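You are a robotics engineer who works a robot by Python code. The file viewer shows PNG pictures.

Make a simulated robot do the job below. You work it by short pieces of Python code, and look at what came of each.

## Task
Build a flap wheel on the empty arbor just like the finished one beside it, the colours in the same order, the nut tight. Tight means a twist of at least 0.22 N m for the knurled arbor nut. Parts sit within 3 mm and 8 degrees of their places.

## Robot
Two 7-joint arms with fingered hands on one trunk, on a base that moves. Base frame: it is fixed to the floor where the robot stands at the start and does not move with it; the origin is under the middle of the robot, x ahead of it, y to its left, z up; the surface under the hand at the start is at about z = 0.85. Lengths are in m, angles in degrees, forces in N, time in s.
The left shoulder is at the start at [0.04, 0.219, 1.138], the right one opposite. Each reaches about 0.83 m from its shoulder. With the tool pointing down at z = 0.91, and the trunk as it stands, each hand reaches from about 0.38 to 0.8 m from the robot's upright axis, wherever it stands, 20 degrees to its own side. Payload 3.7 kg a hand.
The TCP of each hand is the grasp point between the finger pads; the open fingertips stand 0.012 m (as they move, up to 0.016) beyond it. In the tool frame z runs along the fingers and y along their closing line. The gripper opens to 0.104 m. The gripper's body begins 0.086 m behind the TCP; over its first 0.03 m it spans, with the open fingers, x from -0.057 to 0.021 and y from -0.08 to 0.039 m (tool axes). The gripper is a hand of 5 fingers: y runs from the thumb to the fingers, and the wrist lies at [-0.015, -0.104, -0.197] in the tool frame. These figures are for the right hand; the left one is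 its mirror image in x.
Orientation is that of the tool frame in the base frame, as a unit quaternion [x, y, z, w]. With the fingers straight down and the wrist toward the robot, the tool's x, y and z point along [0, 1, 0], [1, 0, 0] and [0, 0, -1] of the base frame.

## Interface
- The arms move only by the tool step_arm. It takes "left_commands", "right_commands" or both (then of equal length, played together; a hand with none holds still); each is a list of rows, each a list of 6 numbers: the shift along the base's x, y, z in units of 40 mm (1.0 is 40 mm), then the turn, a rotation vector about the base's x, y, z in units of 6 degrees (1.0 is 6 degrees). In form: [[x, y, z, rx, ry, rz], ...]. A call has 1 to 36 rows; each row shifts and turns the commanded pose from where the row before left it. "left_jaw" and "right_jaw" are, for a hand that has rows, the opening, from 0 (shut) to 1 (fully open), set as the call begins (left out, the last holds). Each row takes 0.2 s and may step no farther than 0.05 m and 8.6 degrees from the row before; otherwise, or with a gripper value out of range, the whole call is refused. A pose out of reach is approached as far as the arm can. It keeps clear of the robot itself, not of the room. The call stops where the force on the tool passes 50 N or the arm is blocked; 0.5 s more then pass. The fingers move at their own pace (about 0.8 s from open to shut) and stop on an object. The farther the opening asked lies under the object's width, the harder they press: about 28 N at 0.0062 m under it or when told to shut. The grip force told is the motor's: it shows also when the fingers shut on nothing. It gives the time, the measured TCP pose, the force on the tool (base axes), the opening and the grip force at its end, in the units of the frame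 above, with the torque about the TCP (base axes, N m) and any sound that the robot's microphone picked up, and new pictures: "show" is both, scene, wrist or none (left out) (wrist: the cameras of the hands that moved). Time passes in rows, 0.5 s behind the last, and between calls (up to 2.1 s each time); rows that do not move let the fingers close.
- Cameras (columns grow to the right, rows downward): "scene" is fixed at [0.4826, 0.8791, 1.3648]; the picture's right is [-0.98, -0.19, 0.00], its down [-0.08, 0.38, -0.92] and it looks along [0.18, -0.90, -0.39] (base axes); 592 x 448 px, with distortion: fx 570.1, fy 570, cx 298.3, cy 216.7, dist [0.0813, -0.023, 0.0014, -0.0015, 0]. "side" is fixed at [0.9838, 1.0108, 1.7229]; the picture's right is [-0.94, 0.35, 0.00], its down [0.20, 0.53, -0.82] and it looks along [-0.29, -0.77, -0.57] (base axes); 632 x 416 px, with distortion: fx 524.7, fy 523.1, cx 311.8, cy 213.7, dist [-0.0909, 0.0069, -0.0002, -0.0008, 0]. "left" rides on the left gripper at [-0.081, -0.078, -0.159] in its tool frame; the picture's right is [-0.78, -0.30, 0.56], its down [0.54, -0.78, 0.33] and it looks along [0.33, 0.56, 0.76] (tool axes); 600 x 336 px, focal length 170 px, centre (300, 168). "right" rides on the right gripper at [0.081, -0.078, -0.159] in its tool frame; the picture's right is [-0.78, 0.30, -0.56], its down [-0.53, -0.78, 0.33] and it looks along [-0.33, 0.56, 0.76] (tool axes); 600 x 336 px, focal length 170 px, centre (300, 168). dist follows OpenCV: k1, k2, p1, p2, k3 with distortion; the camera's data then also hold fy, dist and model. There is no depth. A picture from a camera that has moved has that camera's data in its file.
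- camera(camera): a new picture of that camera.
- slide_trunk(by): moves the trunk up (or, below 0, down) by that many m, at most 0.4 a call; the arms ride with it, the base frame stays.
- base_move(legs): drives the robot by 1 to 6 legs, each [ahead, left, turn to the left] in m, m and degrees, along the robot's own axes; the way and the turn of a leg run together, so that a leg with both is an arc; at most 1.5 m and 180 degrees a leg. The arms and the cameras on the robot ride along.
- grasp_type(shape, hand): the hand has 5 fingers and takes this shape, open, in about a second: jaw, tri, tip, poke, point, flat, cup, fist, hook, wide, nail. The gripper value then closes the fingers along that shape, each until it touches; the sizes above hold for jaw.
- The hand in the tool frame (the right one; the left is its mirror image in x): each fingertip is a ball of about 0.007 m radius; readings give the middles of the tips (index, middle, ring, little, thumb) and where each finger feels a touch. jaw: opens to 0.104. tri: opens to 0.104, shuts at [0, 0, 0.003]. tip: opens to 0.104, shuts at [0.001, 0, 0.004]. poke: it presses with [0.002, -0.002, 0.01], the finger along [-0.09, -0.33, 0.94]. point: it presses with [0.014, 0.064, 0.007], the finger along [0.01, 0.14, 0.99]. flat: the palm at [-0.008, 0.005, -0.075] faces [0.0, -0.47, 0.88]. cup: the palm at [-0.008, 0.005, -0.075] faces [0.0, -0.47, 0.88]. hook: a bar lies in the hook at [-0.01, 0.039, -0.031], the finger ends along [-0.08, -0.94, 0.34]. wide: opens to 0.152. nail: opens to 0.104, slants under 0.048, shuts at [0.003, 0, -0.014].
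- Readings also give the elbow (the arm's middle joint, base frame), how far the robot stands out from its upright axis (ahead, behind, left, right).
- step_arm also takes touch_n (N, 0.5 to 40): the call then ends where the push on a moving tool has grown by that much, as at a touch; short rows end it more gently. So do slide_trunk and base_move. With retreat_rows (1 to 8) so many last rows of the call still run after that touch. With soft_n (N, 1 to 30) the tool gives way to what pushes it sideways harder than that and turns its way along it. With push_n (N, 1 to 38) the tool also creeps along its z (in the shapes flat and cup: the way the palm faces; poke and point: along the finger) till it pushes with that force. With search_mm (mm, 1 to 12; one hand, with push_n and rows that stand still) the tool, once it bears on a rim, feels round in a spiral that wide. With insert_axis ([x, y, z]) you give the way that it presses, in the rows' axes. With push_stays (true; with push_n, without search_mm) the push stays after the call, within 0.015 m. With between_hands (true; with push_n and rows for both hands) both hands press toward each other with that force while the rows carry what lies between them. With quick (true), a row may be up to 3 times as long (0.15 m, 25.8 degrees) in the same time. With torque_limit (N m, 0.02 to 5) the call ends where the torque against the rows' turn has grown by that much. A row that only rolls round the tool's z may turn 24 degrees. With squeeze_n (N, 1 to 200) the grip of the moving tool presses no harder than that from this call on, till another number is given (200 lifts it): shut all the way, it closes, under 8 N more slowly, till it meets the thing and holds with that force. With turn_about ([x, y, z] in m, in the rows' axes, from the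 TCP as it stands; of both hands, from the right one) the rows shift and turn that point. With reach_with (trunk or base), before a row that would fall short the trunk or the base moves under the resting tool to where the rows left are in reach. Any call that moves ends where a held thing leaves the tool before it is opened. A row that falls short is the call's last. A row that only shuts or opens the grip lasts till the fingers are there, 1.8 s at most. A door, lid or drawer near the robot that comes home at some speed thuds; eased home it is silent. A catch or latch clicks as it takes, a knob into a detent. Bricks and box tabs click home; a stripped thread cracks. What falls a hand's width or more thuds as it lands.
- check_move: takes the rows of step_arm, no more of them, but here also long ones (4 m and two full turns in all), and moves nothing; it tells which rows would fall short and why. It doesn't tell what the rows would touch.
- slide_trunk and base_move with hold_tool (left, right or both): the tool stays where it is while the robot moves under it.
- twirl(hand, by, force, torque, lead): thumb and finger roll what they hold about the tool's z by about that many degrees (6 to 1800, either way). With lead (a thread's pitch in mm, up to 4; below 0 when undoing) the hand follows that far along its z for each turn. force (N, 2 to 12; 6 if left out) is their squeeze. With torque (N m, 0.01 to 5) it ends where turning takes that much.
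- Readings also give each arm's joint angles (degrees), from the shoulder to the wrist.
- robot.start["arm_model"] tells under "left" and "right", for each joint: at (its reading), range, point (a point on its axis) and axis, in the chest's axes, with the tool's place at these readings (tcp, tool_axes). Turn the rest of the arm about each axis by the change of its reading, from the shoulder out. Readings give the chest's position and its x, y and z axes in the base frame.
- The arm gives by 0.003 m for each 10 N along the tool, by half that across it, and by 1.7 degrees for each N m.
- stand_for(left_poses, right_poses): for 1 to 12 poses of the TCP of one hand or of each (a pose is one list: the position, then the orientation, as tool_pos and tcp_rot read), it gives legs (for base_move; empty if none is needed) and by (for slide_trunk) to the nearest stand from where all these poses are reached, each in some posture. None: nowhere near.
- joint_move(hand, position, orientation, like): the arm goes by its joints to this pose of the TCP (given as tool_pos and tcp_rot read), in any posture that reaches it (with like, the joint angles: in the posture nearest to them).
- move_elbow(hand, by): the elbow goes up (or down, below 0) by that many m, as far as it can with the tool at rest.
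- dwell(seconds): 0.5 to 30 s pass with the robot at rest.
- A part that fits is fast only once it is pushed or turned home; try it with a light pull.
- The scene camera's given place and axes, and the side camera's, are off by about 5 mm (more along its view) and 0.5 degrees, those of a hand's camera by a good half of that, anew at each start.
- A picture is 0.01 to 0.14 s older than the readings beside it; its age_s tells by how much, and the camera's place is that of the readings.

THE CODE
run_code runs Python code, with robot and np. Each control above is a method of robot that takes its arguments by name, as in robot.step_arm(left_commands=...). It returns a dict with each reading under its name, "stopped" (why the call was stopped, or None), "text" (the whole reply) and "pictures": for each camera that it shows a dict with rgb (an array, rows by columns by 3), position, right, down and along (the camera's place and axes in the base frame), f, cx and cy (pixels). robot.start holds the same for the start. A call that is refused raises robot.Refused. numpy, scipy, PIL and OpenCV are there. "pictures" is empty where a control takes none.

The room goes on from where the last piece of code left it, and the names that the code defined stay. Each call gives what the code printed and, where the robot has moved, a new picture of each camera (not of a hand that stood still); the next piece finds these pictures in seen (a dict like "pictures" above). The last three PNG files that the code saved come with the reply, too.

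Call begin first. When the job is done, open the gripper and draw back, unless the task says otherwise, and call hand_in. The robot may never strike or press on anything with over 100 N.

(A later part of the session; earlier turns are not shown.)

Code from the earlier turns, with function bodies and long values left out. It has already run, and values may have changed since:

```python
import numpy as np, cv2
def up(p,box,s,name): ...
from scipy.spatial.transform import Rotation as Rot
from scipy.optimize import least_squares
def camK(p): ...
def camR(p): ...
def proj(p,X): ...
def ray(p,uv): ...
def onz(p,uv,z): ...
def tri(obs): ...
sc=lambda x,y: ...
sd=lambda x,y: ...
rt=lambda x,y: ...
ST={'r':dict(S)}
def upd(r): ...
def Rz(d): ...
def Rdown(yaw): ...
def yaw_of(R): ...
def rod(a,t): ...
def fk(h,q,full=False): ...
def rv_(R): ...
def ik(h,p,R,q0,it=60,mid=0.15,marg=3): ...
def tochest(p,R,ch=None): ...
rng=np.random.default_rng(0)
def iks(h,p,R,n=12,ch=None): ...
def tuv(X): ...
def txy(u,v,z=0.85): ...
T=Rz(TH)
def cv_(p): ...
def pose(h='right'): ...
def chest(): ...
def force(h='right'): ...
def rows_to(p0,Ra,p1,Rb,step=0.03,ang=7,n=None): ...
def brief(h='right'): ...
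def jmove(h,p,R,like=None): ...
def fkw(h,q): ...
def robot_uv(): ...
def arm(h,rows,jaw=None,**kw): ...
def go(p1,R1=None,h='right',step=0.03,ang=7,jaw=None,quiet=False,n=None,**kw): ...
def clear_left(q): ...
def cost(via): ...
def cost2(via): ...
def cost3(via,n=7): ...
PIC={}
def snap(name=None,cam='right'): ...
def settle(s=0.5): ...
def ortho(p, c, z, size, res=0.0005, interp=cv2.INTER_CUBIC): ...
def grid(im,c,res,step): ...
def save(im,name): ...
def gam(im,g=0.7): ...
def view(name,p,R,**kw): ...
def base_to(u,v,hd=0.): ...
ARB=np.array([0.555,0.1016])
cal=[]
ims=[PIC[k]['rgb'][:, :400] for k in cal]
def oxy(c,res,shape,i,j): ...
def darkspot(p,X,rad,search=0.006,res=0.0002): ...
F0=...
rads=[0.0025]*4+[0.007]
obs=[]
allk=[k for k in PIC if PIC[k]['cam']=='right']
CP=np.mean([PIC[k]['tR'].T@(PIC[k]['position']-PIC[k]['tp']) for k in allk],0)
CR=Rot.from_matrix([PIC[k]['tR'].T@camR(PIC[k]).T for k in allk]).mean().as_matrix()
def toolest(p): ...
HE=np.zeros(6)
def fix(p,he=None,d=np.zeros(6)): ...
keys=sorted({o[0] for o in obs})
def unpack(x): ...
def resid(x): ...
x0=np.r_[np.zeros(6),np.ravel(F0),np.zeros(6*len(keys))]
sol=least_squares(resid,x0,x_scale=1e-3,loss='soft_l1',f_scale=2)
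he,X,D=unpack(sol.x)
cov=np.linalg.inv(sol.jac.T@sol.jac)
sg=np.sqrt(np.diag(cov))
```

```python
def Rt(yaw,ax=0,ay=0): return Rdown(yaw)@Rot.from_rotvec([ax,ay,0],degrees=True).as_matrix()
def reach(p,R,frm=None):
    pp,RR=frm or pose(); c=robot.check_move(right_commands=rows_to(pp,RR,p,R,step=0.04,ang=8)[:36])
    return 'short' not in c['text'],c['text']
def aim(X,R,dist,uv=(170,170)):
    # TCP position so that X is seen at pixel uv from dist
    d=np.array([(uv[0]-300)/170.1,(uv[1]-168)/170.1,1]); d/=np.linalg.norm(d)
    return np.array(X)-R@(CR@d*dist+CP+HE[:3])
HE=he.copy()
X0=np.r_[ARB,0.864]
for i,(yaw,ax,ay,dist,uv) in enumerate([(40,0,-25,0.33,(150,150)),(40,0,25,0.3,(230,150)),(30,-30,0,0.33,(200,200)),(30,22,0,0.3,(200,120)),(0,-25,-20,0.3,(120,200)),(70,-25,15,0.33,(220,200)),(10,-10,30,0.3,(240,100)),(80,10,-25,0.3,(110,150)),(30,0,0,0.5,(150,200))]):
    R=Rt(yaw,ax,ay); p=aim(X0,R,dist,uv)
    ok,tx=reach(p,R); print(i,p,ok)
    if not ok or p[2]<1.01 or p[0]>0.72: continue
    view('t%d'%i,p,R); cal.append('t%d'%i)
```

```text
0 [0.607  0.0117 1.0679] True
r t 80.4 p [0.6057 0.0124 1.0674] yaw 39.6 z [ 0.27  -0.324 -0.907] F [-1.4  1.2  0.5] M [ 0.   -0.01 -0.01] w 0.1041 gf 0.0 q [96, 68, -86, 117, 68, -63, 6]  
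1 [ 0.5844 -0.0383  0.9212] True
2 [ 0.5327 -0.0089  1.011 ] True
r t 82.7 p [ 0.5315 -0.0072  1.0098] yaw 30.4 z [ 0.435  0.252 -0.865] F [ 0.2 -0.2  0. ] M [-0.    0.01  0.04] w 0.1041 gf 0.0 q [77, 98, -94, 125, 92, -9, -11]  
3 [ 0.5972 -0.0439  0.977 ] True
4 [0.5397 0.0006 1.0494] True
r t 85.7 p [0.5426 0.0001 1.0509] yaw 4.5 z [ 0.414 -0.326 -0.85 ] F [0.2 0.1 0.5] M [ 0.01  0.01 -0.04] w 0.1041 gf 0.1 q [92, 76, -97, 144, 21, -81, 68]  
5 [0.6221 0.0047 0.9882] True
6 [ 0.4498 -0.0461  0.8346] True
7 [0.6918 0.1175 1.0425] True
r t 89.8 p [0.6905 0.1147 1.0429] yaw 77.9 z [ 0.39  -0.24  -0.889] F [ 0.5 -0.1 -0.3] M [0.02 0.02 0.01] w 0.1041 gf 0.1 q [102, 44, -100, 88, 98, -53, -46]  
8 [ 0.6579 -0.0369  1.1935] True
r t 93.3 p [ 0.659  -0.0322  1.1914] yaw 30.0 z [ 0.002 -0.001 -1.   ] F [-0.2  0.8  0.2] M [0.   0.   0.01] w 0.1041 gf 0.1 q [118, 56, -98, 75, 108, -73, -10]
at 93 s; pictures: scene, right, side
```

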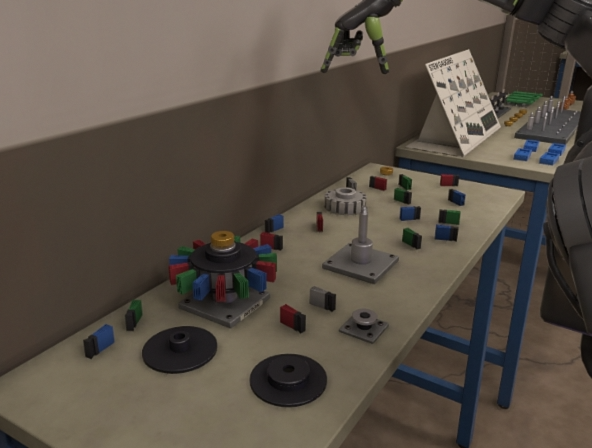

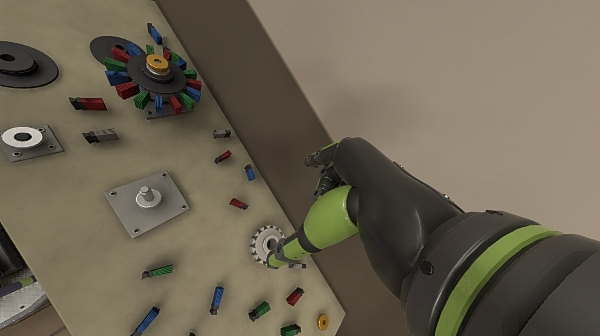

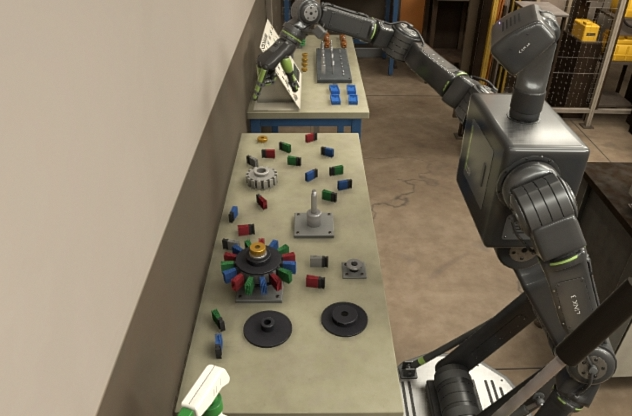

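```python
for i,(yaw,ax,ay,p) in enumerate([(40,0,25,[0.57,0.06,1.03]),(30,20,0,[0.6,0.03,1.04]),(70,15,18,[0.56,0.08,1.04]),(5,-10,25,[0.52,0.06,1.03])]):
    R=Rt(yaw,ax,ay)
    ok,tx=reach(p,R); print(i,p,ok)
    if not ok: continue
    view('u%d'%i,p,R); cal.append('u%d'%i)
F1=[x.copy() for x in X]
obs=[]
for k in ['s5']+cal:
    row=[]
    for j,Xj in enumerate(F1[:4]):
        o=darkspot(fix(PIC[k]),Xj,rads[j],0.004)
        if o is None: row.append(None); continue
        row.append((np.round((o[2]-Xj[:2])*1000,1).tolist(),int(o[1])))
        if o[1]>18: obs.append((k,j,o[0]))
    if k[0] in 'tu': print(k,row)
keys=sorted({o[0] for o in obs})
def unpack(x): return x[:6],x[6:18].reshape(4,3),x[18:].reshape(-1,6)
def resid(x):
    he,X,D=unpack(x); cams={k:fix(PIC[k],he,D[i]) for i,k in enumerate(keys)}
    r=[(proj(cams[k],X[j])[0]-uv)/0.12 for k,j,uv in obs]
    return np.r_[np.ravel(r),(D[:,:3]/0.0004).ravel(),(D[:,3:]/np.radians(0.06)).ravel(),he[:3]/0.003,he[3:]/np.radians(0.3),(X[:,2]-X[:,2].mean())/0.0001]
x0=np.r_[HE,np.ravel(F1[:4]),np.zeros(6*len(keys))]
sol=least_squares(resid,x0,x_scale=1e-3,loss='soft_l1',f_scale=2)
he,X,D=unpack(sol.x); cov=np.linalg.inv(sol.jac.T@sol.jac); sg=np.sqrt(np.diag(cov))
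print('he mm',he[:3]*1e3,'deg',np.degrees(he[3:]),'sd',sg[:3]*1e3,np.degrees(sg[3:6])); print(X,sg[6:18].reshape(4,3)*1e3)
print('rms',np.sqrt(np.mean(sol.fun[:2*len(obs)]**2)),D[:,:3].std(0)*1e3,np.degrees(D[:,3:].std(0)))
print(X[:4].mean(0),np.linalg.norm(X[0]-X[1]),np.linalg.norm(X[0]-X[2]))
HE=he.copy(); BOLT=X.copy()
p=fix(PIC['u0']); im=cv2.resize(p['rgb'],None,fx=5,fy=5,interpolation=cv2.INTER_CUBIC)
for t in np.array(ST['r']['right_fingertips'])[[0,4]]:
    c=p['tp']+p['tR']@t; uv=proj(p,c)[0]; rr=170*0.007/((c-p['position'])@p['along'])
    cv2.circle(im,tuple(int(round(a)) for a in (uv+.5)*5-.5),int(rr*5),(255,0,0),1)
save(gam(im[600:1450,1200:1900]),'a.png')
```

```text
0 [0.57, 0.06, 1.03] True
r t 95.6 p [0.5695 0.0572 1.0317] yaw 40.0 z [-0.272  0.325 -0.906] F [ 0.4 -0.3 -0.2] M [0.03 0.01 0.01] w 0.1041 gf 0.0 q [96, 67, -98, 95, 125, -57, -14]  
1 [0.6, 0.03, 1.04] True
r t 97.6 p [0.6017 0.0312 1.0407] yaw 29.9 z [-0.297 -0.174 -0.939] F [-0.3  0.2 -0.3] M [0.   0.   0.02] w 0.1041 gf 0.0 q [109, 53, -107, 92, 99, -72, 8]  
2 [0.56, 0.08, 1.04] True
r t 100.4 p [0.56   0.0802 1.0382] yaw 72.1 z [-0.37  -0.133 -0.92 ] F [-0.1 -1.4  0.2] M [0.04 0.04 0.02] w 0.1041 gf 0.0 q [101, 49, -100, 84, 124, -81, -32]  
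3 [0.52, 0.06, 1.03] True
r t 104.2 p [0.5198 0.0592 1.0308] yaw 3.3 z [ 0.125  0.44  -0.889] F [ 0.  -0.9  0.2] M [-0.03 -0.03 -0.02] w 0.1041 gf 0.2 q [98, 88, -103, 132, 68, -36, 57]  
t0 [([0.5, 0.6], 31), ([0.1, 0.6], 31), ([0.4, 0.7], 29), ([0.2, 0.5], 28)]
t2 [([0.1, 0.7], 34), ([-1.0, 0.0], 33), ([-1.5, 0.5], 33), ([-1.7, 0.3], 32)]
t4 [([0.2, 1.0], 29), ([-0.5, 1.0], 29), ([-0.0, 1.3], 29), ([-0.6, 1.2], 27)]
t7 [([-0.7, 0.9], 35), ([-0.9, 0.7], 34), ([-0.9, 0.7], 34), ([-0.7, 0.6], 33)]
t8 [([0.0, 1.0], 33), ([0.0, 1.2], 37), ([-0.1, 1.1], 31), ([0.1, 1.5], 36)]
u0 [([-0.3, -0.2], 38), ([-0.2, -0.1], 42), ([-0.4, 0.2], 35), ([-0.4, -0.4], 29)]
u1 [([0.1, -0.4], 38), ([-0.2, -0.3], 34), ([0.0, -0.3], 34), ([0.4, -0.5], 36)]
u2 [([0.9, 0.1], 35), ([0.7, 0.2], 34), ([0.4, 0.3], 29), ([1.0, 0.0], 32)]
u3 [([-0.3, 0.5], 33), ([2.4, -2.2], 11), ([-0.6, 0.8], 31), ([-0.7, 0.6], 31)]
he mm [-2.2201  2.673   1.0916] deg [ 0.0783 -0.0609 -0.2594] sd [0.4248 0.4521 0.4705] [0.0704 0.068  0.0749]
[[0.5122 0.147  0.8633]
 [0.5121 0.0594 0.8635]
 [0.6001 0.1471 0.8634]
 [0.6    0.0593 0.8635]] [[0.1871 0.2018 0.5344]
 [0.1703 0.1709 0.5285]
 [0.2068 0.199  0.5338]
 [0.1868 0.1702 0.5316]]
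rms 0.7065726501663665 [0.3027 0.3414 0.2834] [0.0224 0.0229 0.0207]
[0.5561 0.1032 0.8634] 0.08757053174886327 0.08784141220424112
at 104 s; pictures: scene, right, side, a.png
```

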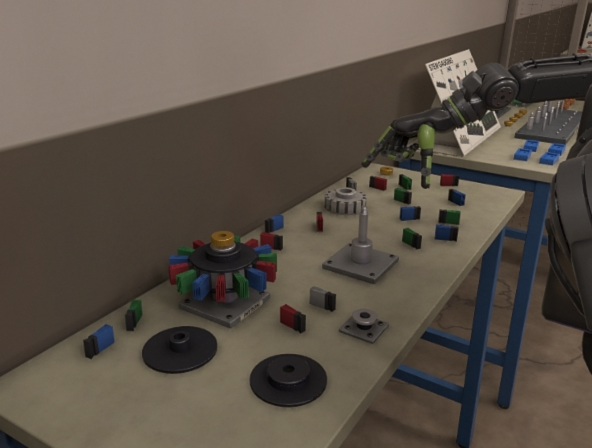

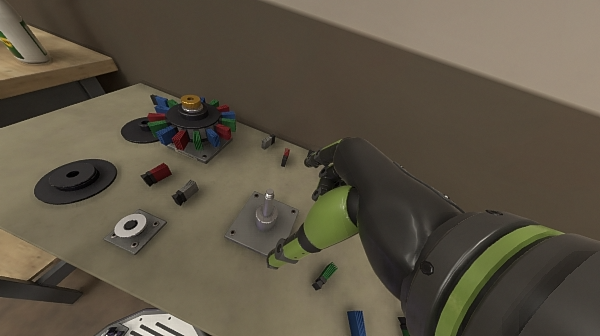

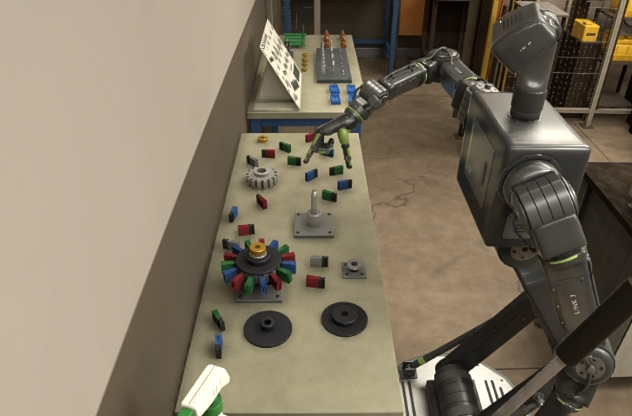

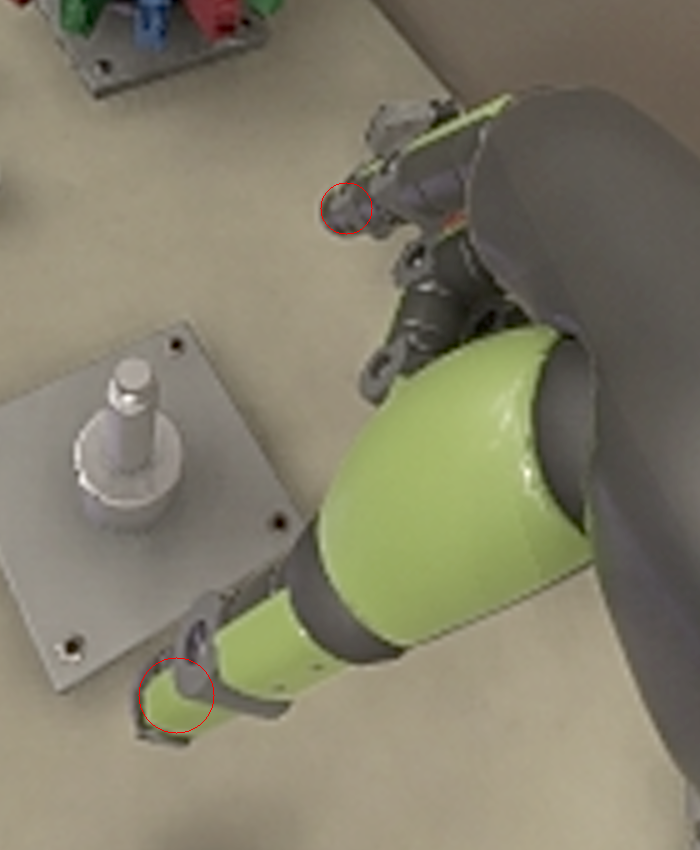

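```python
_snap0=snap
def snap(name=None,cam='right'):
    p=_snap0(None,cam)
    if cam=='right': p=fix(p)
    if name: PIC[name]=p
    return p
for k in list(PIC):
    if PIC[k]['cam']=='right': PIC[k]=fix(PIC[k])
go([0.56,0.1,1.08],Rdown(30))
print(reach([0.69,0.25,1.04],Rdown(20)))
p=view('p1',[0.69,0.25,1.04],Rdown(20))
up(p,(0,0,600,336),2.5,'a.png')
save(grid(gam(ortho(p,(0.685,0.35),0.935,0.22,0.00022)),(0.685,0.35),0.00022,0.02),'b.png')
```

```text
r t 105.9 p [0.5583 0.1005 1.079 ] yaw 29.9 z [ 0.004  0.001 -1.   ] F [ 0.7  0.2 -0.2] M [-0.02 -0.02  0.01] w 0.1041 gf 0.0 q [111, 63, -100, 119, 85, -60, 29]  
(True, 'every row is in reach\nright fingertips at the last pose, as now bent (base frame): [[0.792, -0.011, 1.039], [0.73, -0.019, 1.088], [0.726, -0.035, 1.096], [0.726, -0.047, 1.103], [0.674, -0.01, 1.039]]')
r t 109.0 p [0.6925 0.249  1.0387] yaw 20.0 z [-0.003  0.003 -1.   ] F [ 0.1 -0.1 -0.2] M [-0.01  0.02  0.04] w 0.1041 gf 0.1 q [103, 26, -102, 86, 76, -56, 47]
at 109 s; pictures: scene, right, side, a.png, b.png
```

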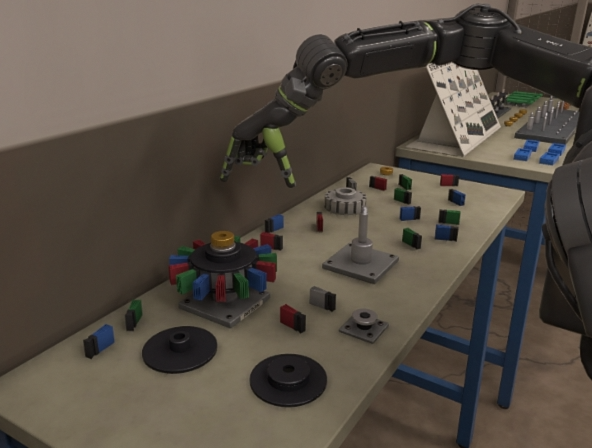

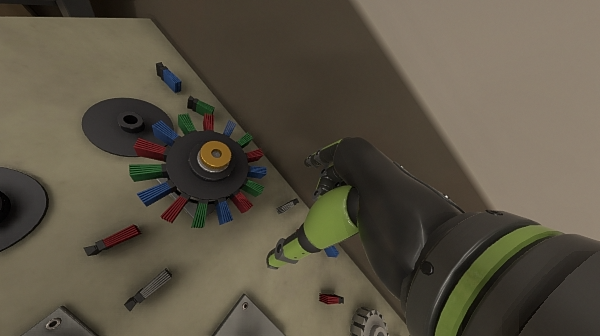

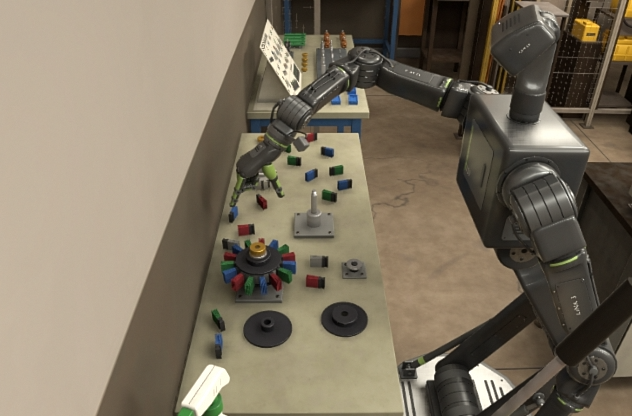

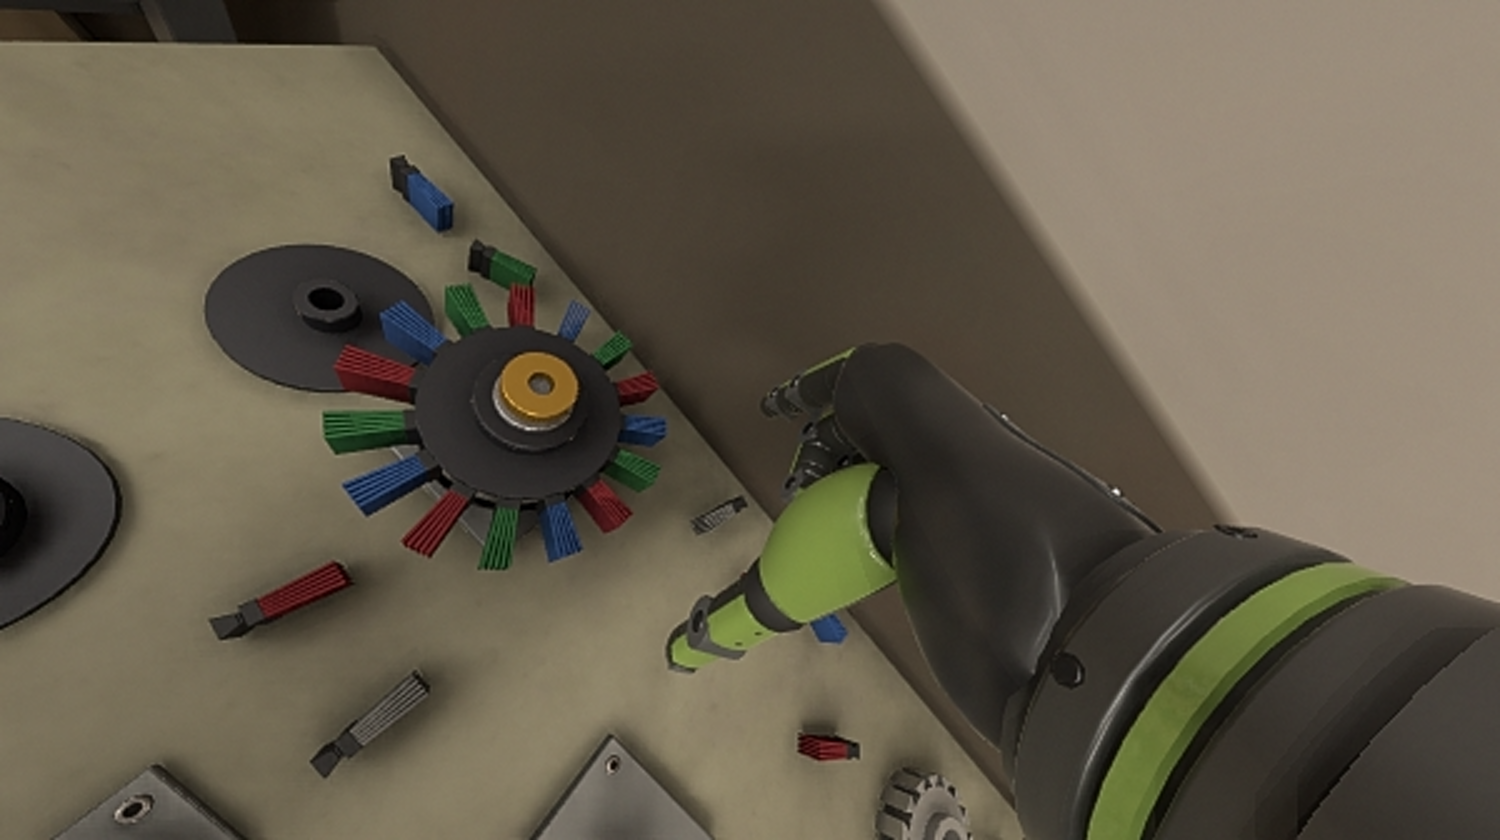

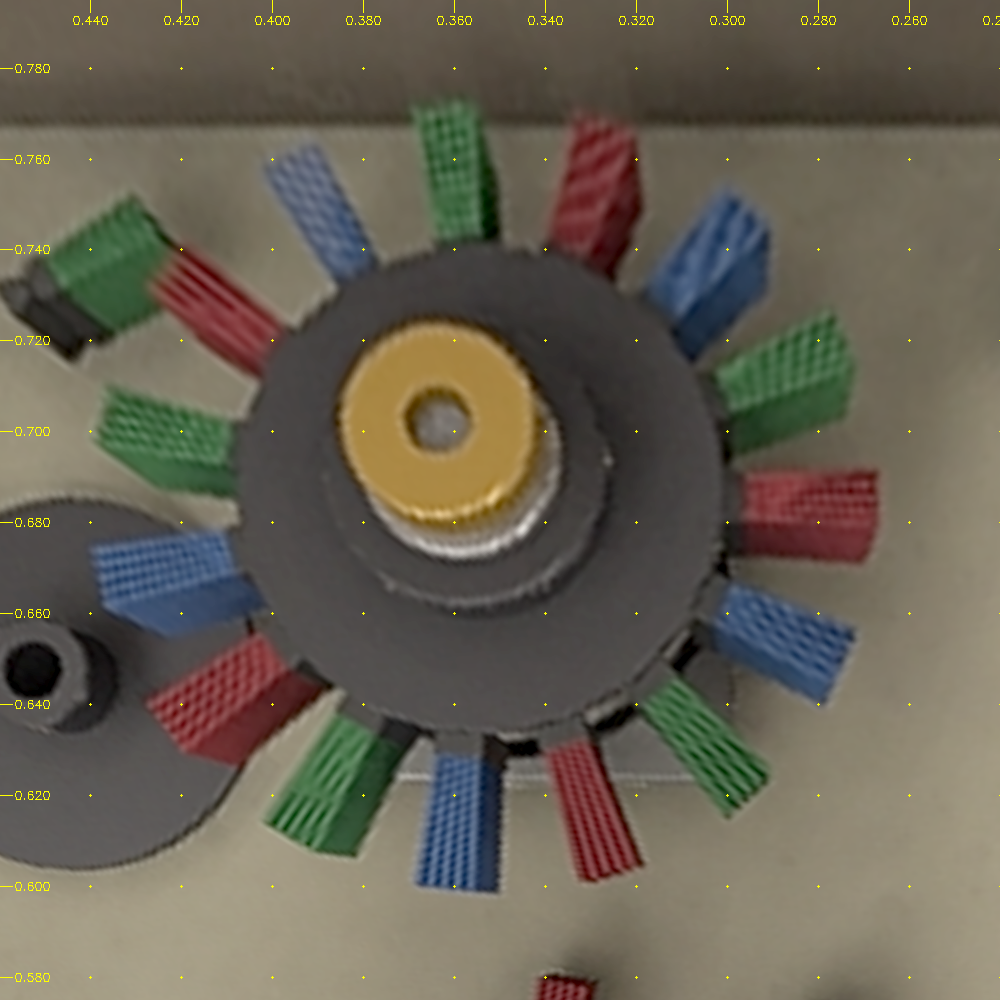

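```python
HANDPTS=np.array([[0,0.06,0.005],[0,-0.06,0.005],[-0.05,0.0,-0.05],[-0.055,0.04,-0.09],[0.02,0.05,-0.09],[0.02,-0.08,-0.1],[-0.055,-0.08,-0.1],[0.081,-0.078,-0.159],[0.10,-0.1,-0.17],[-0.015,-0.104,-0.197]])
PAT=np.array([0.685,0.353,0.91])
def lowclear(p,R):
    Ps=p+HANDPTS@R.T; d=9
    for x in Ps:
        d=min(d,max(0.37-x[0],x[2]-0.89), max(np.hypot(*(x[:2]-PAT[:2]))-0.09,x[2]-0.99), max(np.hypot(*(x[:2]-ARB))-0.02,x[2]-0.98),0.82-x[0])
    return d
qn=np.array(ST['r']['right_joint angles']); c=[]
for k in range(6000):
    yaw=rng.uniform(-20,110); ax=rng.uniform(-70,10); ay=rng.uniform(0,70); R=Rt(yaw,ax,ay)
    uv=(rng.uniform(70,260),rng.uniform(60,250)); dist=rng.uniform(0.17,0.3)
    p=aim(PAT,R,dist,uv); cam=p+R@CP
    if cam[2]>0.965 or lowclear(p,R)<0.04: continue
    q,e,mg=ik('right',*tochest(p,R),qn,it=40)
    if e<1e-3 and mg>12:
        pts=fkw('right',q)[2]
        if min(max(0.33-x[0],x[2]-0.98) for x in[pts[3],pts[5],(pts[3]+pts[5])/2])<0: continue
        r2=((uv[0]-300)**2+(uv[1]-168)**2)/170**2
        c.append((dist/(1+r2)**.75,cam[2],yaw,ax,ay,p,q,mg,uv,dist))
c.sort(key=lambda a:a[0]+2*a[1])
for a in c[:8]: print([np.round(b,3) for b in a])
```

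```text
at 109 s; pictures: none, as the robot has not moved
```

```python
c=[];cnt=np.zeros(4)
for k in range(30000):
    yaw=rng.uniform(-40,130); ax=rng.uniform(-80,20); ay=rng.uniform(-10,80); R=Rt(yaw,ax,ay)
    uv=(rng.uniform(70,290),rng.uniform(50,280)); dist=rng.uniform(0.17,0.36)
    p=aim(PAT,R,dist,uv); cam=p+R@CP
    if (cam[2]-0.9)/dist>0.42: continue
    cnt[0]+=1
    if lowclear(p,R)<0.035: continue
    cnt[1]+=1
    if cnt[1]>900: break
    q,e,mg=ik('right',*tochest(p,R),qn,it=35)
    if e<1e-3 and mg>8:
        cnt[2]+=1
        pts=fkw('right',q)[2]
        if min(max(0.33-x[0],x[2]-0.97) for x in[pts[3],pts[5],(pts[3]+pts[5])/2])<0: continue
        r2=((uv[0]-300)**2+(uv[1]-168)**2)/170**2
        c.append((dist/(1+r2)**.75,(cam[2]-0.9)/dist,yaw,ax,ay,p,q,mg,uv,dist))
c.sort(key=lambda a:a[0]+0.5*a[1]); print(cnt)
for a in c[:8]: print(*[np.round(b,2) for b in a])
```

```text
[16941.   120.    99.     0.]
0.16 0.16 -30.53 -72.69 -4.86 [0.45 0.23 0.99] [  10.38    9.91  -77.23  112.82 -102.87 -104.8    63.8 ] 10.2 [ 70.55 144.41] 0.34
0.14 0.19 -27.1 -77.17 -8.28 [0.5  0.25 1.01] [  18.64    6.61  -74.82  105.5   -97.93 -100.13   63.74] 14.87 [ 84.67 182.72] 0.3
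0.15 0.21 -14.69 -78.1 -6.49 [0.5  0.21 1.02] [ 17.23  23.48 -75.17 121.29 -92.83 -90.61  71.53] 22.71 [ 74.47 192.06] 0.33
0.18 0.15 -11.33 -70.45 -8.85 [0.49 0.18 0.98] [ 13.72  31.04 -75.53 126.31 -87.02 -90.98  73.6 ] 17.69 [102.36 140.67] 0.35
0.15 0.25 -33.56 -75.55 7.23 [0.48 0.25 1.01] [  10.59    5.71  -70.84  109.25 -103.98  -97.19   73.98] 17.81 [ 80.21 214.27] 0.32
0.14 0.28 -14.12 -67.08 -9.68 [0.57 0.22 1.  ] [ 30.77  21.27 -75.73 114.41 -70.   -94.9   70.76] 20.1 [105.51 163.94] 0.26
0.16 0.25 -16.23 -78.55 7.05 [0.5  0.21 1.02] [ 17.36  27.3  -75.   123.43 -91.91 -89.41  84.51] 20.57 [ 84.76 231.57] 0.34
0.19 0.21 -12.35 -76.41 4.87 [0.5  0.22 1.01] [ 17.69  27.7  -77.26 122.6  -90.04 -88.72  85.29] 21.4 [122.3  213.28] 0.35
at 109 s; pictures: none, as the robot has not moved
```

```python
go([0.6,0.2,1.1],Rdown(10))
R=Rt(-14,-72,-5); p=np.array([0.565,0.215,1.015])
print(lowclear(p,R),p+R@CP,p+R@HANDPTS[-1])
ok,tx=reach(p+[0,0,0.06],R); print(tx)
if ok:
    go(p+[0,0,0.06],R); 
    ok,tx=reach(p,R); print(tx)
    if ok:
        q=view('p2',p,R); up(q,(0,0,600,336),2.5,'a.png')
```

```text
r t 110.5 p [0.5992 0.1989 1.1018] yaw 10.1 z [-0.001 -0.006 -1.   ] F [-0.1  0.2  1.2] M [0.02 0.02 0.  ] w 0.1041 gf 0.0 q [114, 39, -101, 111, 75, -71, 66]  
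0.06648730429524319 [0.4201 0.341  0.9839] [0.3499 0.2615 0.9775]
every row is in reach
right fingertips at the last pose, as now bent (base frame): [[0.622, -0.006, 1.13], [0.563, 0.025, 1.086], [0.546, 0.018, 1.086], [0.533, 0.012, 1.089], [0.589, 0.011, 1.017]]
r t 114.9 p [0.5626 0.2171 1.0747] yaw -4.3 z [ 0.909 -0.291 -0.299] F [-0.1  1.1 -0.5] M [0.01 0.01 0.01] w 0.1041 gf 0.1 q [49, 24, -88, 125, -63, -107, 70]  
every row is in reach
right fingertips at the last pose, as now bent (base frame): [[0.623, -0.008, 1.07], [0.564, 0.023, 1.027], [0.547, 0.015, 1.027], [0.535, 0.01, 1.03], [0.59, 0.009, 0.958]]
r t 116.7 p [0.5666 0.2163 1.0156] yaw -6.0 z [ 0.903 -0.293 -0.313] F [ 0.2 -0.  -0.4] M [-0.01 -0.07 -0.01] w 0.1041 gf 0.1 q [35, 24, -81, 117, -71, -98, 76]
at 117 s; pictures: scene, right, side, a.png
```

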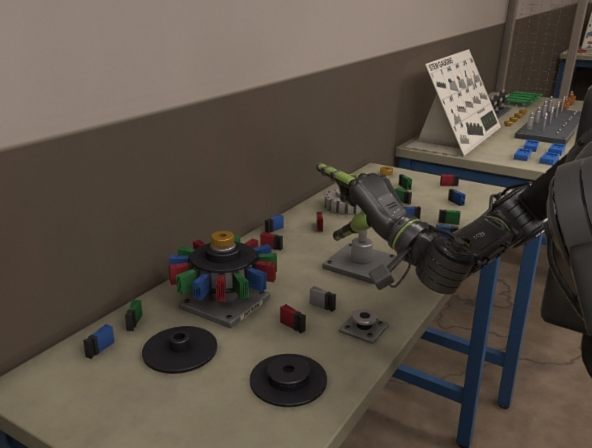

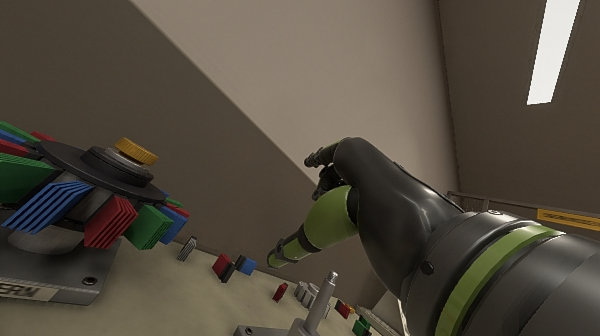

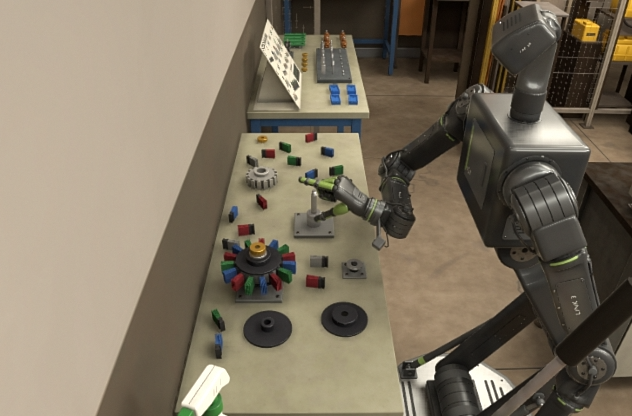

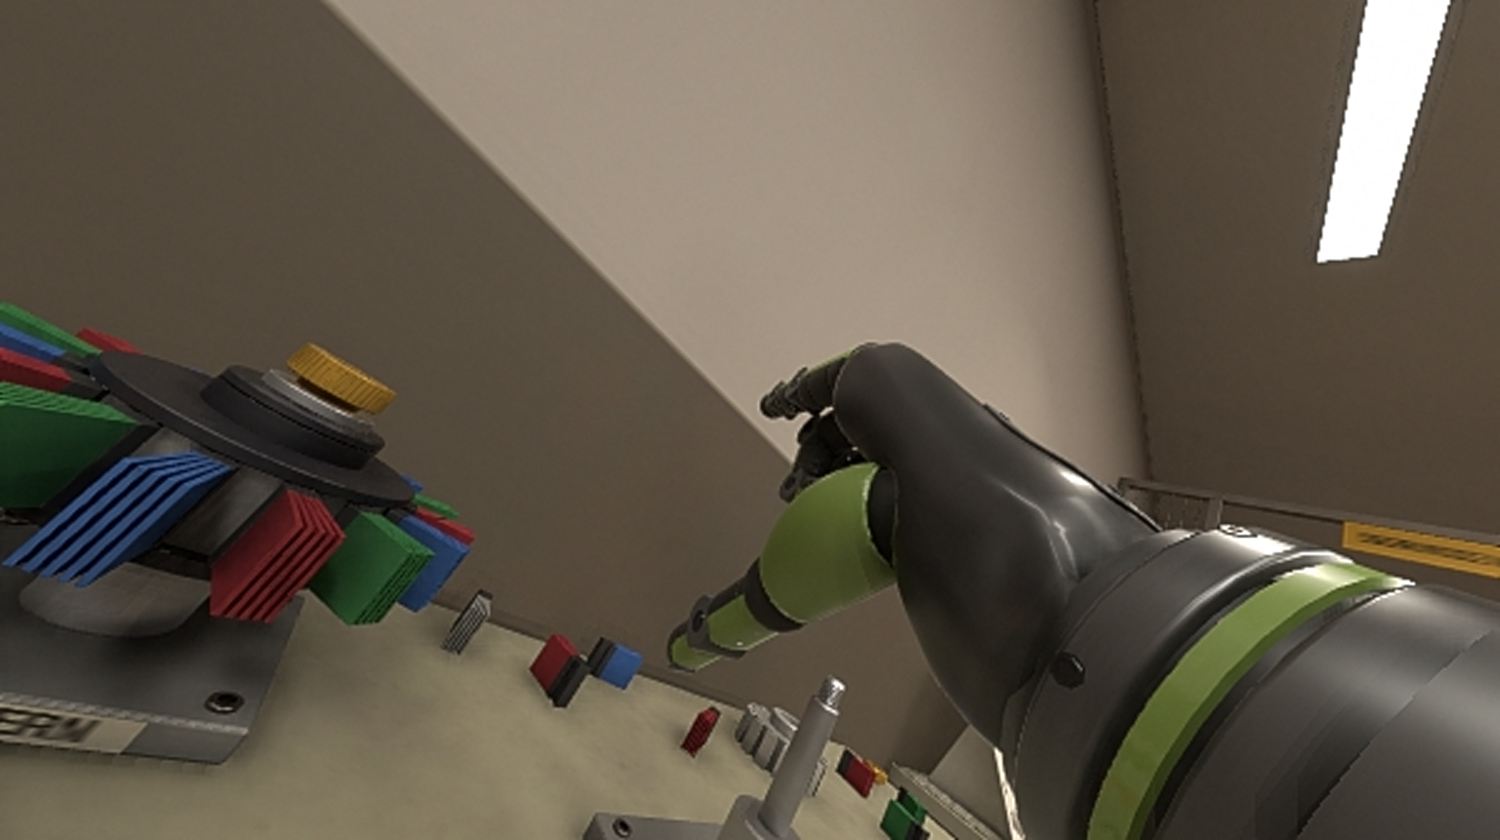

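```python
def elev(p,c,z0,z1,w,res=0.0002,step=0.01):
    d=np.r_[c[:2]-p['position'][:2],0]; d/=np.linalg.norm(d); s=np.array([d[1],-d[0],0])
    nz,nw=int((z1-z0)/res),int(w/res); ii,jj=np.mgrid[0:nz,0:nw]
    X=np.r_[c[:2],0]+((jj-nw/2+.5)*res).reshape(-1,1)*s+(z1-(ii+.5)*res).reshape(-1,1)*np.array([0,0,1.])
    uv=proj(p,X).astype(np.float32); im=gam(cv2.remap(p['rgb'],uv[:,0].reshape(nz,nw),uv[:,1].reshape(nz,nw),cv2.INTER_CUBIC),0.6)
    for z in np.arange(np.ceil(z0/step)*step,z1,step):
        i=int(round((z1-z)/res-.5)); cv2.putText(im,'%.3f'%z,(2,i+4),0,0.4,(255,255,0),1)
        for x in np.arange(-int(w/2/step),int(w/2/step)+1)*step: cv2.circle(im,(int(round(x/res+nw/2-.5)),i),1,(255,255,0) if abs(x)>1e-6 else (255,0,0),-1)
    return im
save(elev(PIC['p2'],np.array([0.686,0.354]),0.83,1.0,0.2,0.00016),'a.png')
save(elev(PIC['p2'],np.array([0.5561,0.1032]),0.85,1.0,0.1,0.00016),'b.png')
go([0.55,0.2,1.07],quiet=True)
go([0.50,-0.02,1.07],Rt(-14,-66,-5))
q=view('a1',[0.50,-0.02,1.01],Rt(-14,-66,-5)); 
save(elev(q,np.array([0.5561,0.1032]),0.84,1.0,0.14,0.00016),'c.png')
```

```text
r t 119.8 p [0.5197 0.0689 1.0674] yaw -7.8 z [ 0.886 -0.295 -0.359] F [-0.3  1.  -0.7] M [-0.02  0.    0.  ] w 0.1041 gf 0.0 q [27, 55, -69, 144, -63, -93, 80]  
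r t 122.1 p [ 0.5004 -0.0209  1.0113] yaw -7.9 z [ 0.869 -0.288 -0.402] F [ 0.3  0.1 -0.6] M [0.02 0.01 0.02] w 0.1041 gf 0.0 q [18, 76, -71, 138, -66, -90, 106]
at 122 s; pictures: scene, right, side, a.png, b.png, c.png
```

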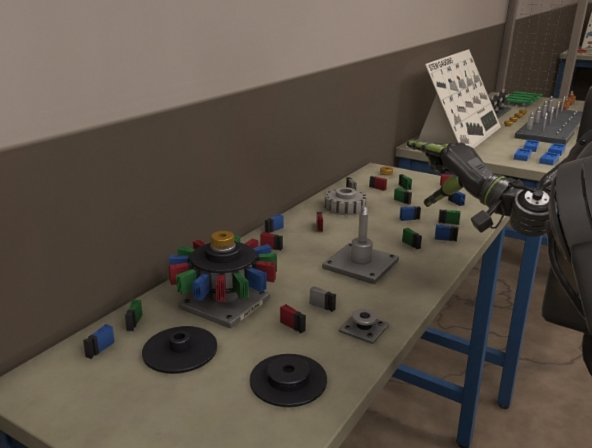

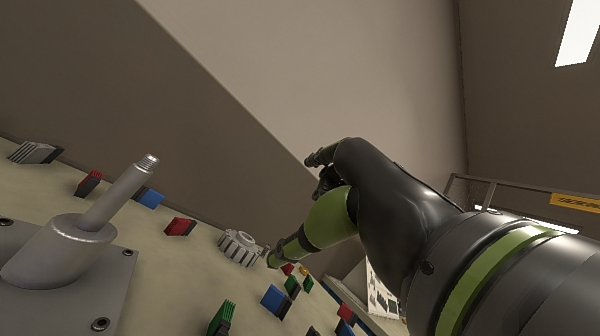

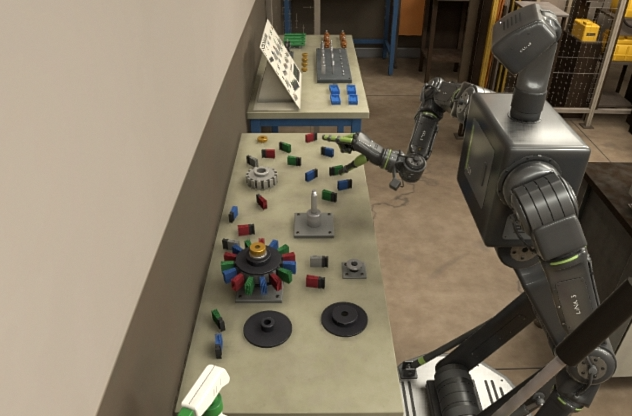

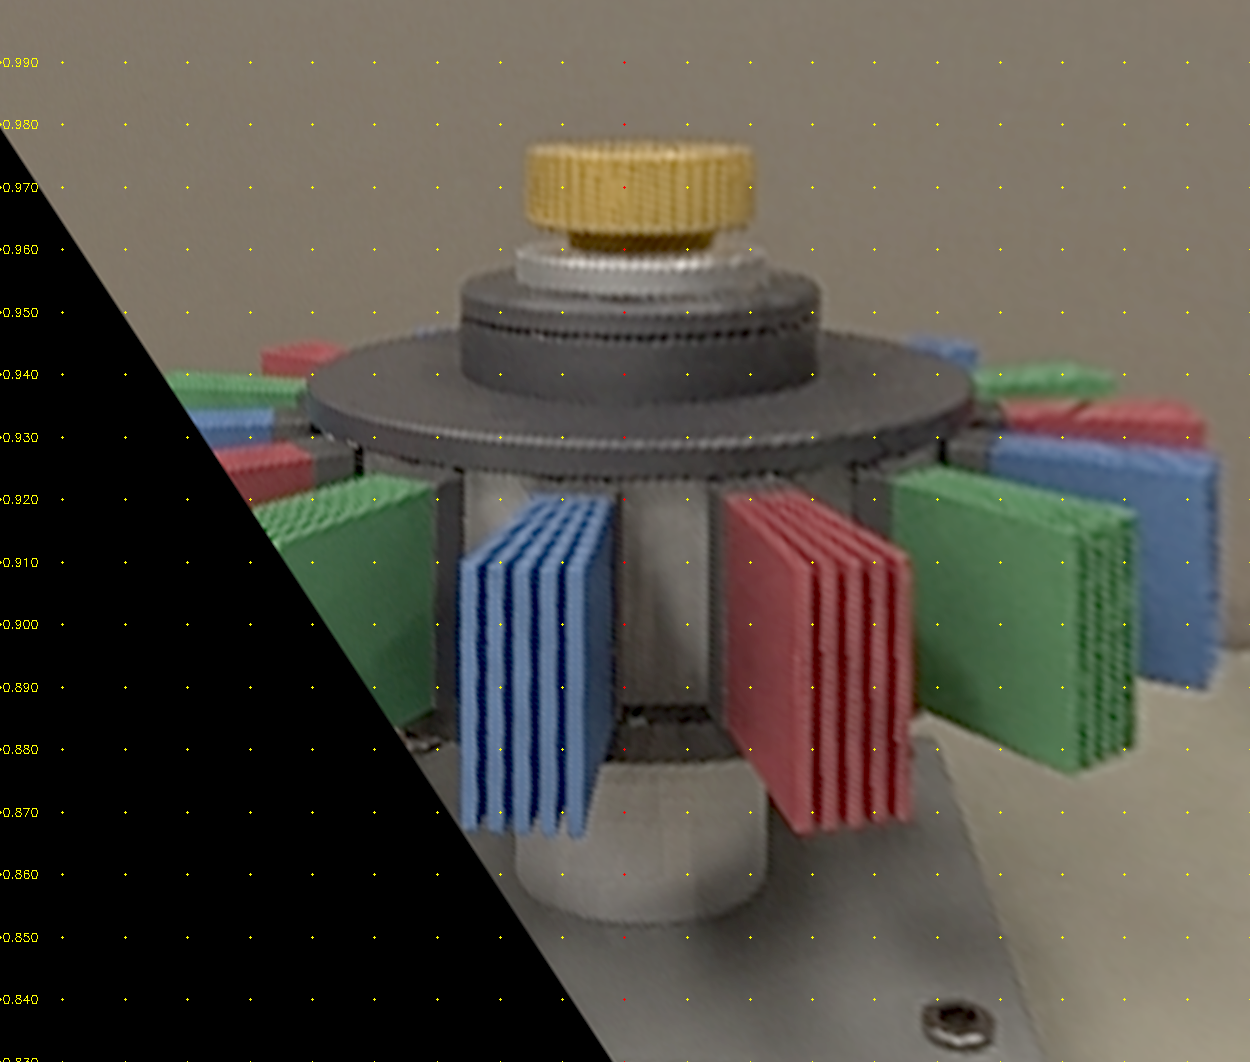

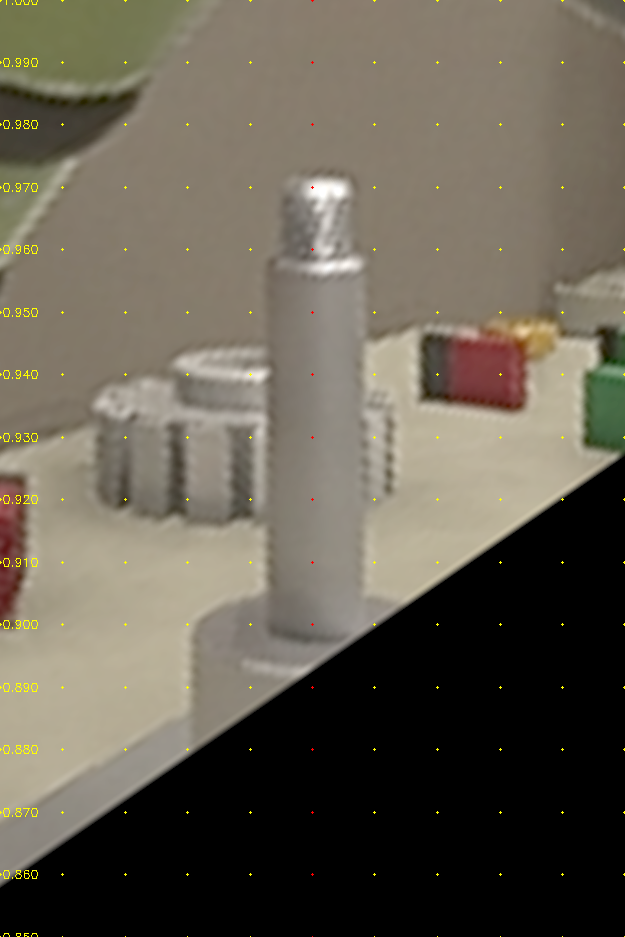

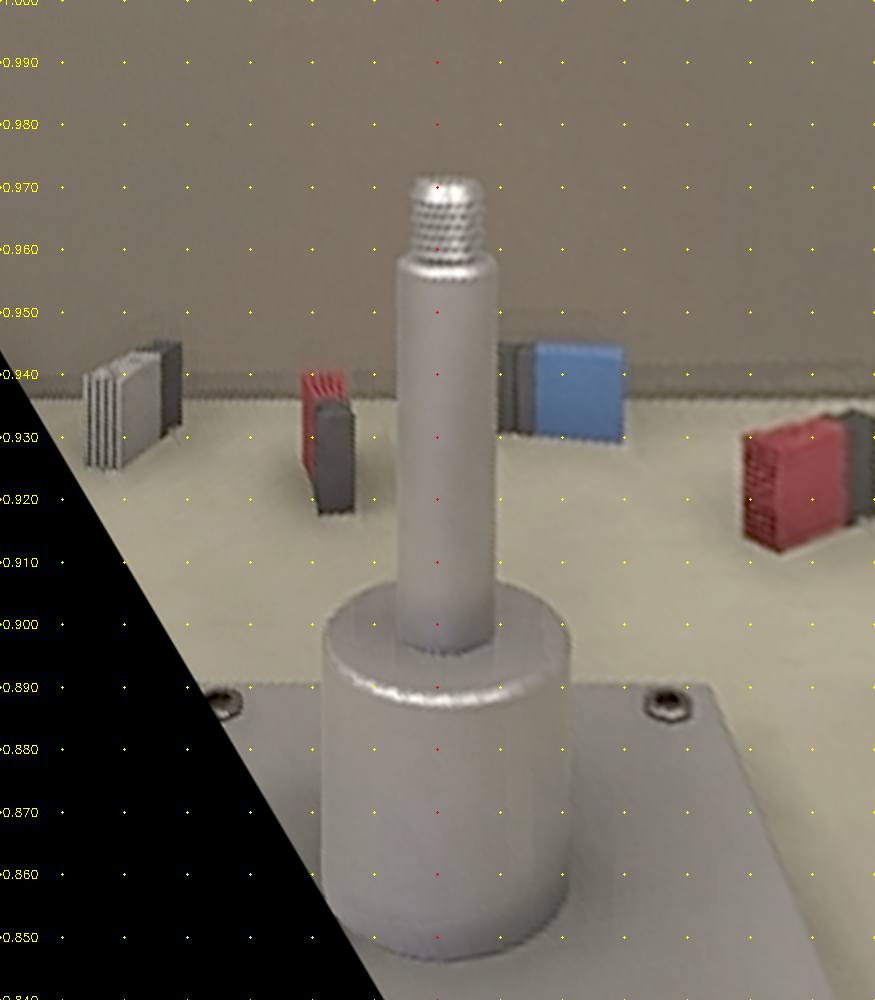

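```python
class Halt(Exception): pass
def go(p1,R1=None,h='right',step=0.03,ang=7,jaw=None,quiet=False,n=None,tol=0.012,hold=0,strict=True,**kw):
    p,R=pose(h); p1=np.array(p1,float)
    if R1 is None: R1=R
    rows=rows_to(p,R,p1,R1,step,ang,n)+[[0.]*6]*hold
    while rows:
        r=arm(h,rows[:36],jaw,**kw); rows=rows[36:]
        if r['stopped']: break
    pp,RR=pose(h); bad=np.linalg.norm(pp-p1)>tol or np.degrees(np.linalg.norm(rv_(RR@R1.T)))>4
    if not quiet or r['stopped'] or bad: brief(h)
    if strict and (bad or r['stopped']): raise Halt(r['text'][:300] if r['stopped'] else 'short: '+str(pp-p1))
    return r
go([0.53,-0.04,1.10],quiet=True)
print(reach([0.58,0.0,1.10],Rdown(10)))
go([0.58,0.0,1.10],Rdown(10))
go([0.58,0.25,1.08],Rdown(30))
print(reach([0.62,0.42,1.04],Rdown(30)))
```

```text
r t 123.2 p [ 0.5221 -0.0336  1.072 ] yaw -7.8 z [ 0.869 -0.286 -0.404] F [ 0.4 -0.1  0.5] M [ 0.01  0.01 -0.04] w 0.1041 gf 0.1 q [24, 83, -64, 144, -53, -84, 104]  
Traceback (most recent call last):
  File "code31", line 14, in <module>
    go([0.53,-0.04,1.10],quiet=True)
    ~~^^^^^^^^^^^^^^^^^^^^^^^^^^^^^^
  File "code31", line 12, in go
    if strict and (bad or r['stopped']): raise Halt(r['text'][:300] if r['stopped'] else 'short: '+str(pp-p1))
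                                         ^^^^^^^^^^^^^^^^^^^^^^^^^^^^^^^^^^^^^^^^^^^^^^^^^^^^^^^^^^^^^^^^^^^^^
Halt: short: [-0.0079  0.0064 -0.028 ]
at 123 s; pictures: scene, right, side
```

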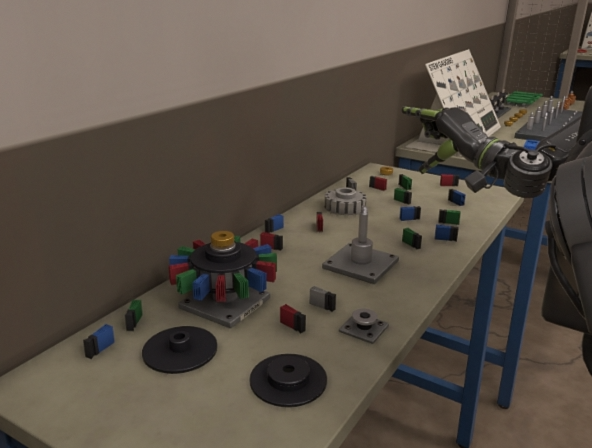

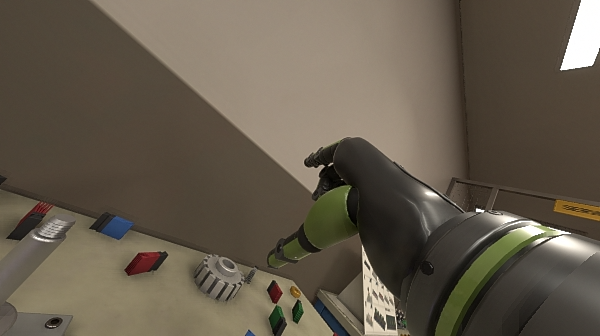

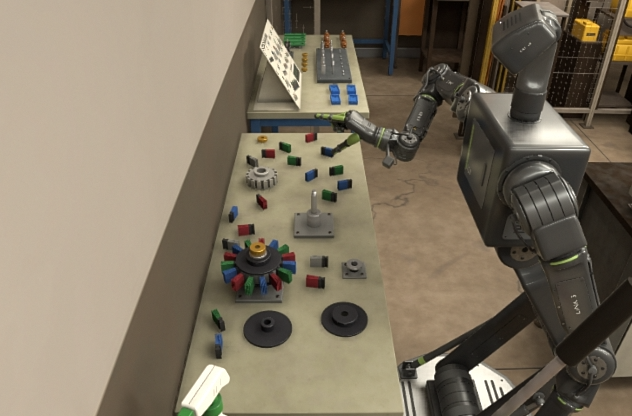

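```python
go([0.63,-0.04,1.10])
ok,tx=reach([0.6,0.0,1.10],Rdown(10)); print(tx)
if ok:
    go([0.6,0.0,1.10],Rdown(10))
    go([0.58,0.25,1.08],Rdown(30))
    print(reach([0.62,0.42,1.04],Rdown(30)))
```

```text
r t 125.1 p [ 0.6325 -0.0415  1.1008] yaw -7.8 z [ 0.869 -0.289 -0.403] F [ 0.4 -0.9  0.3] M [-0.02  0.02  0.03] w 0.1041 gf 0.0 q [38, 71, -57, 128, -38, -70, 96]  
every row is in reach
right fingertips at the last pose, as now bent (base frame): [[0.618, -0.221, 1.097], [0.555, -0.219, 1.146], [0.548, -0.234, 1.154], [0.546, -0.246, 1.161], [0.502, -0.199, 1.097]]
r t 127.8 p [0.5997 0.0021 1.0984] yaw 10.0 z [-0.006  0.006 -1.   ] F [ 0.5  0.4 -0.1] M [-0.01 -0.03  0.01] w 0.1041 gf 0.0 q [75, 64, -52, 108, 73, -83, 29]  
r t 130.6 p [0.5773 0.2489 1.0793] yaw 30.2 z [ 0.006 -0.002 -1.   ] F [-0.4 -0.5 -0.4] M [0.02 0.01 0.01] w 0.1041 gf 0.2 q [79, 32, -62, 112, 63, -87, 42]  
(True, 'every row is in reach\nright fingertips at the last pose, as now bent (base frame): [[0.788, 0.182, 1.04], [0.728, 0.164, 1.089], [0.727, 0.147, 1.097], [0.729, 0.135, 1.104], [0.671, 0.164, 1.04]]')
at 131 s; pictures: scene, right, side
```

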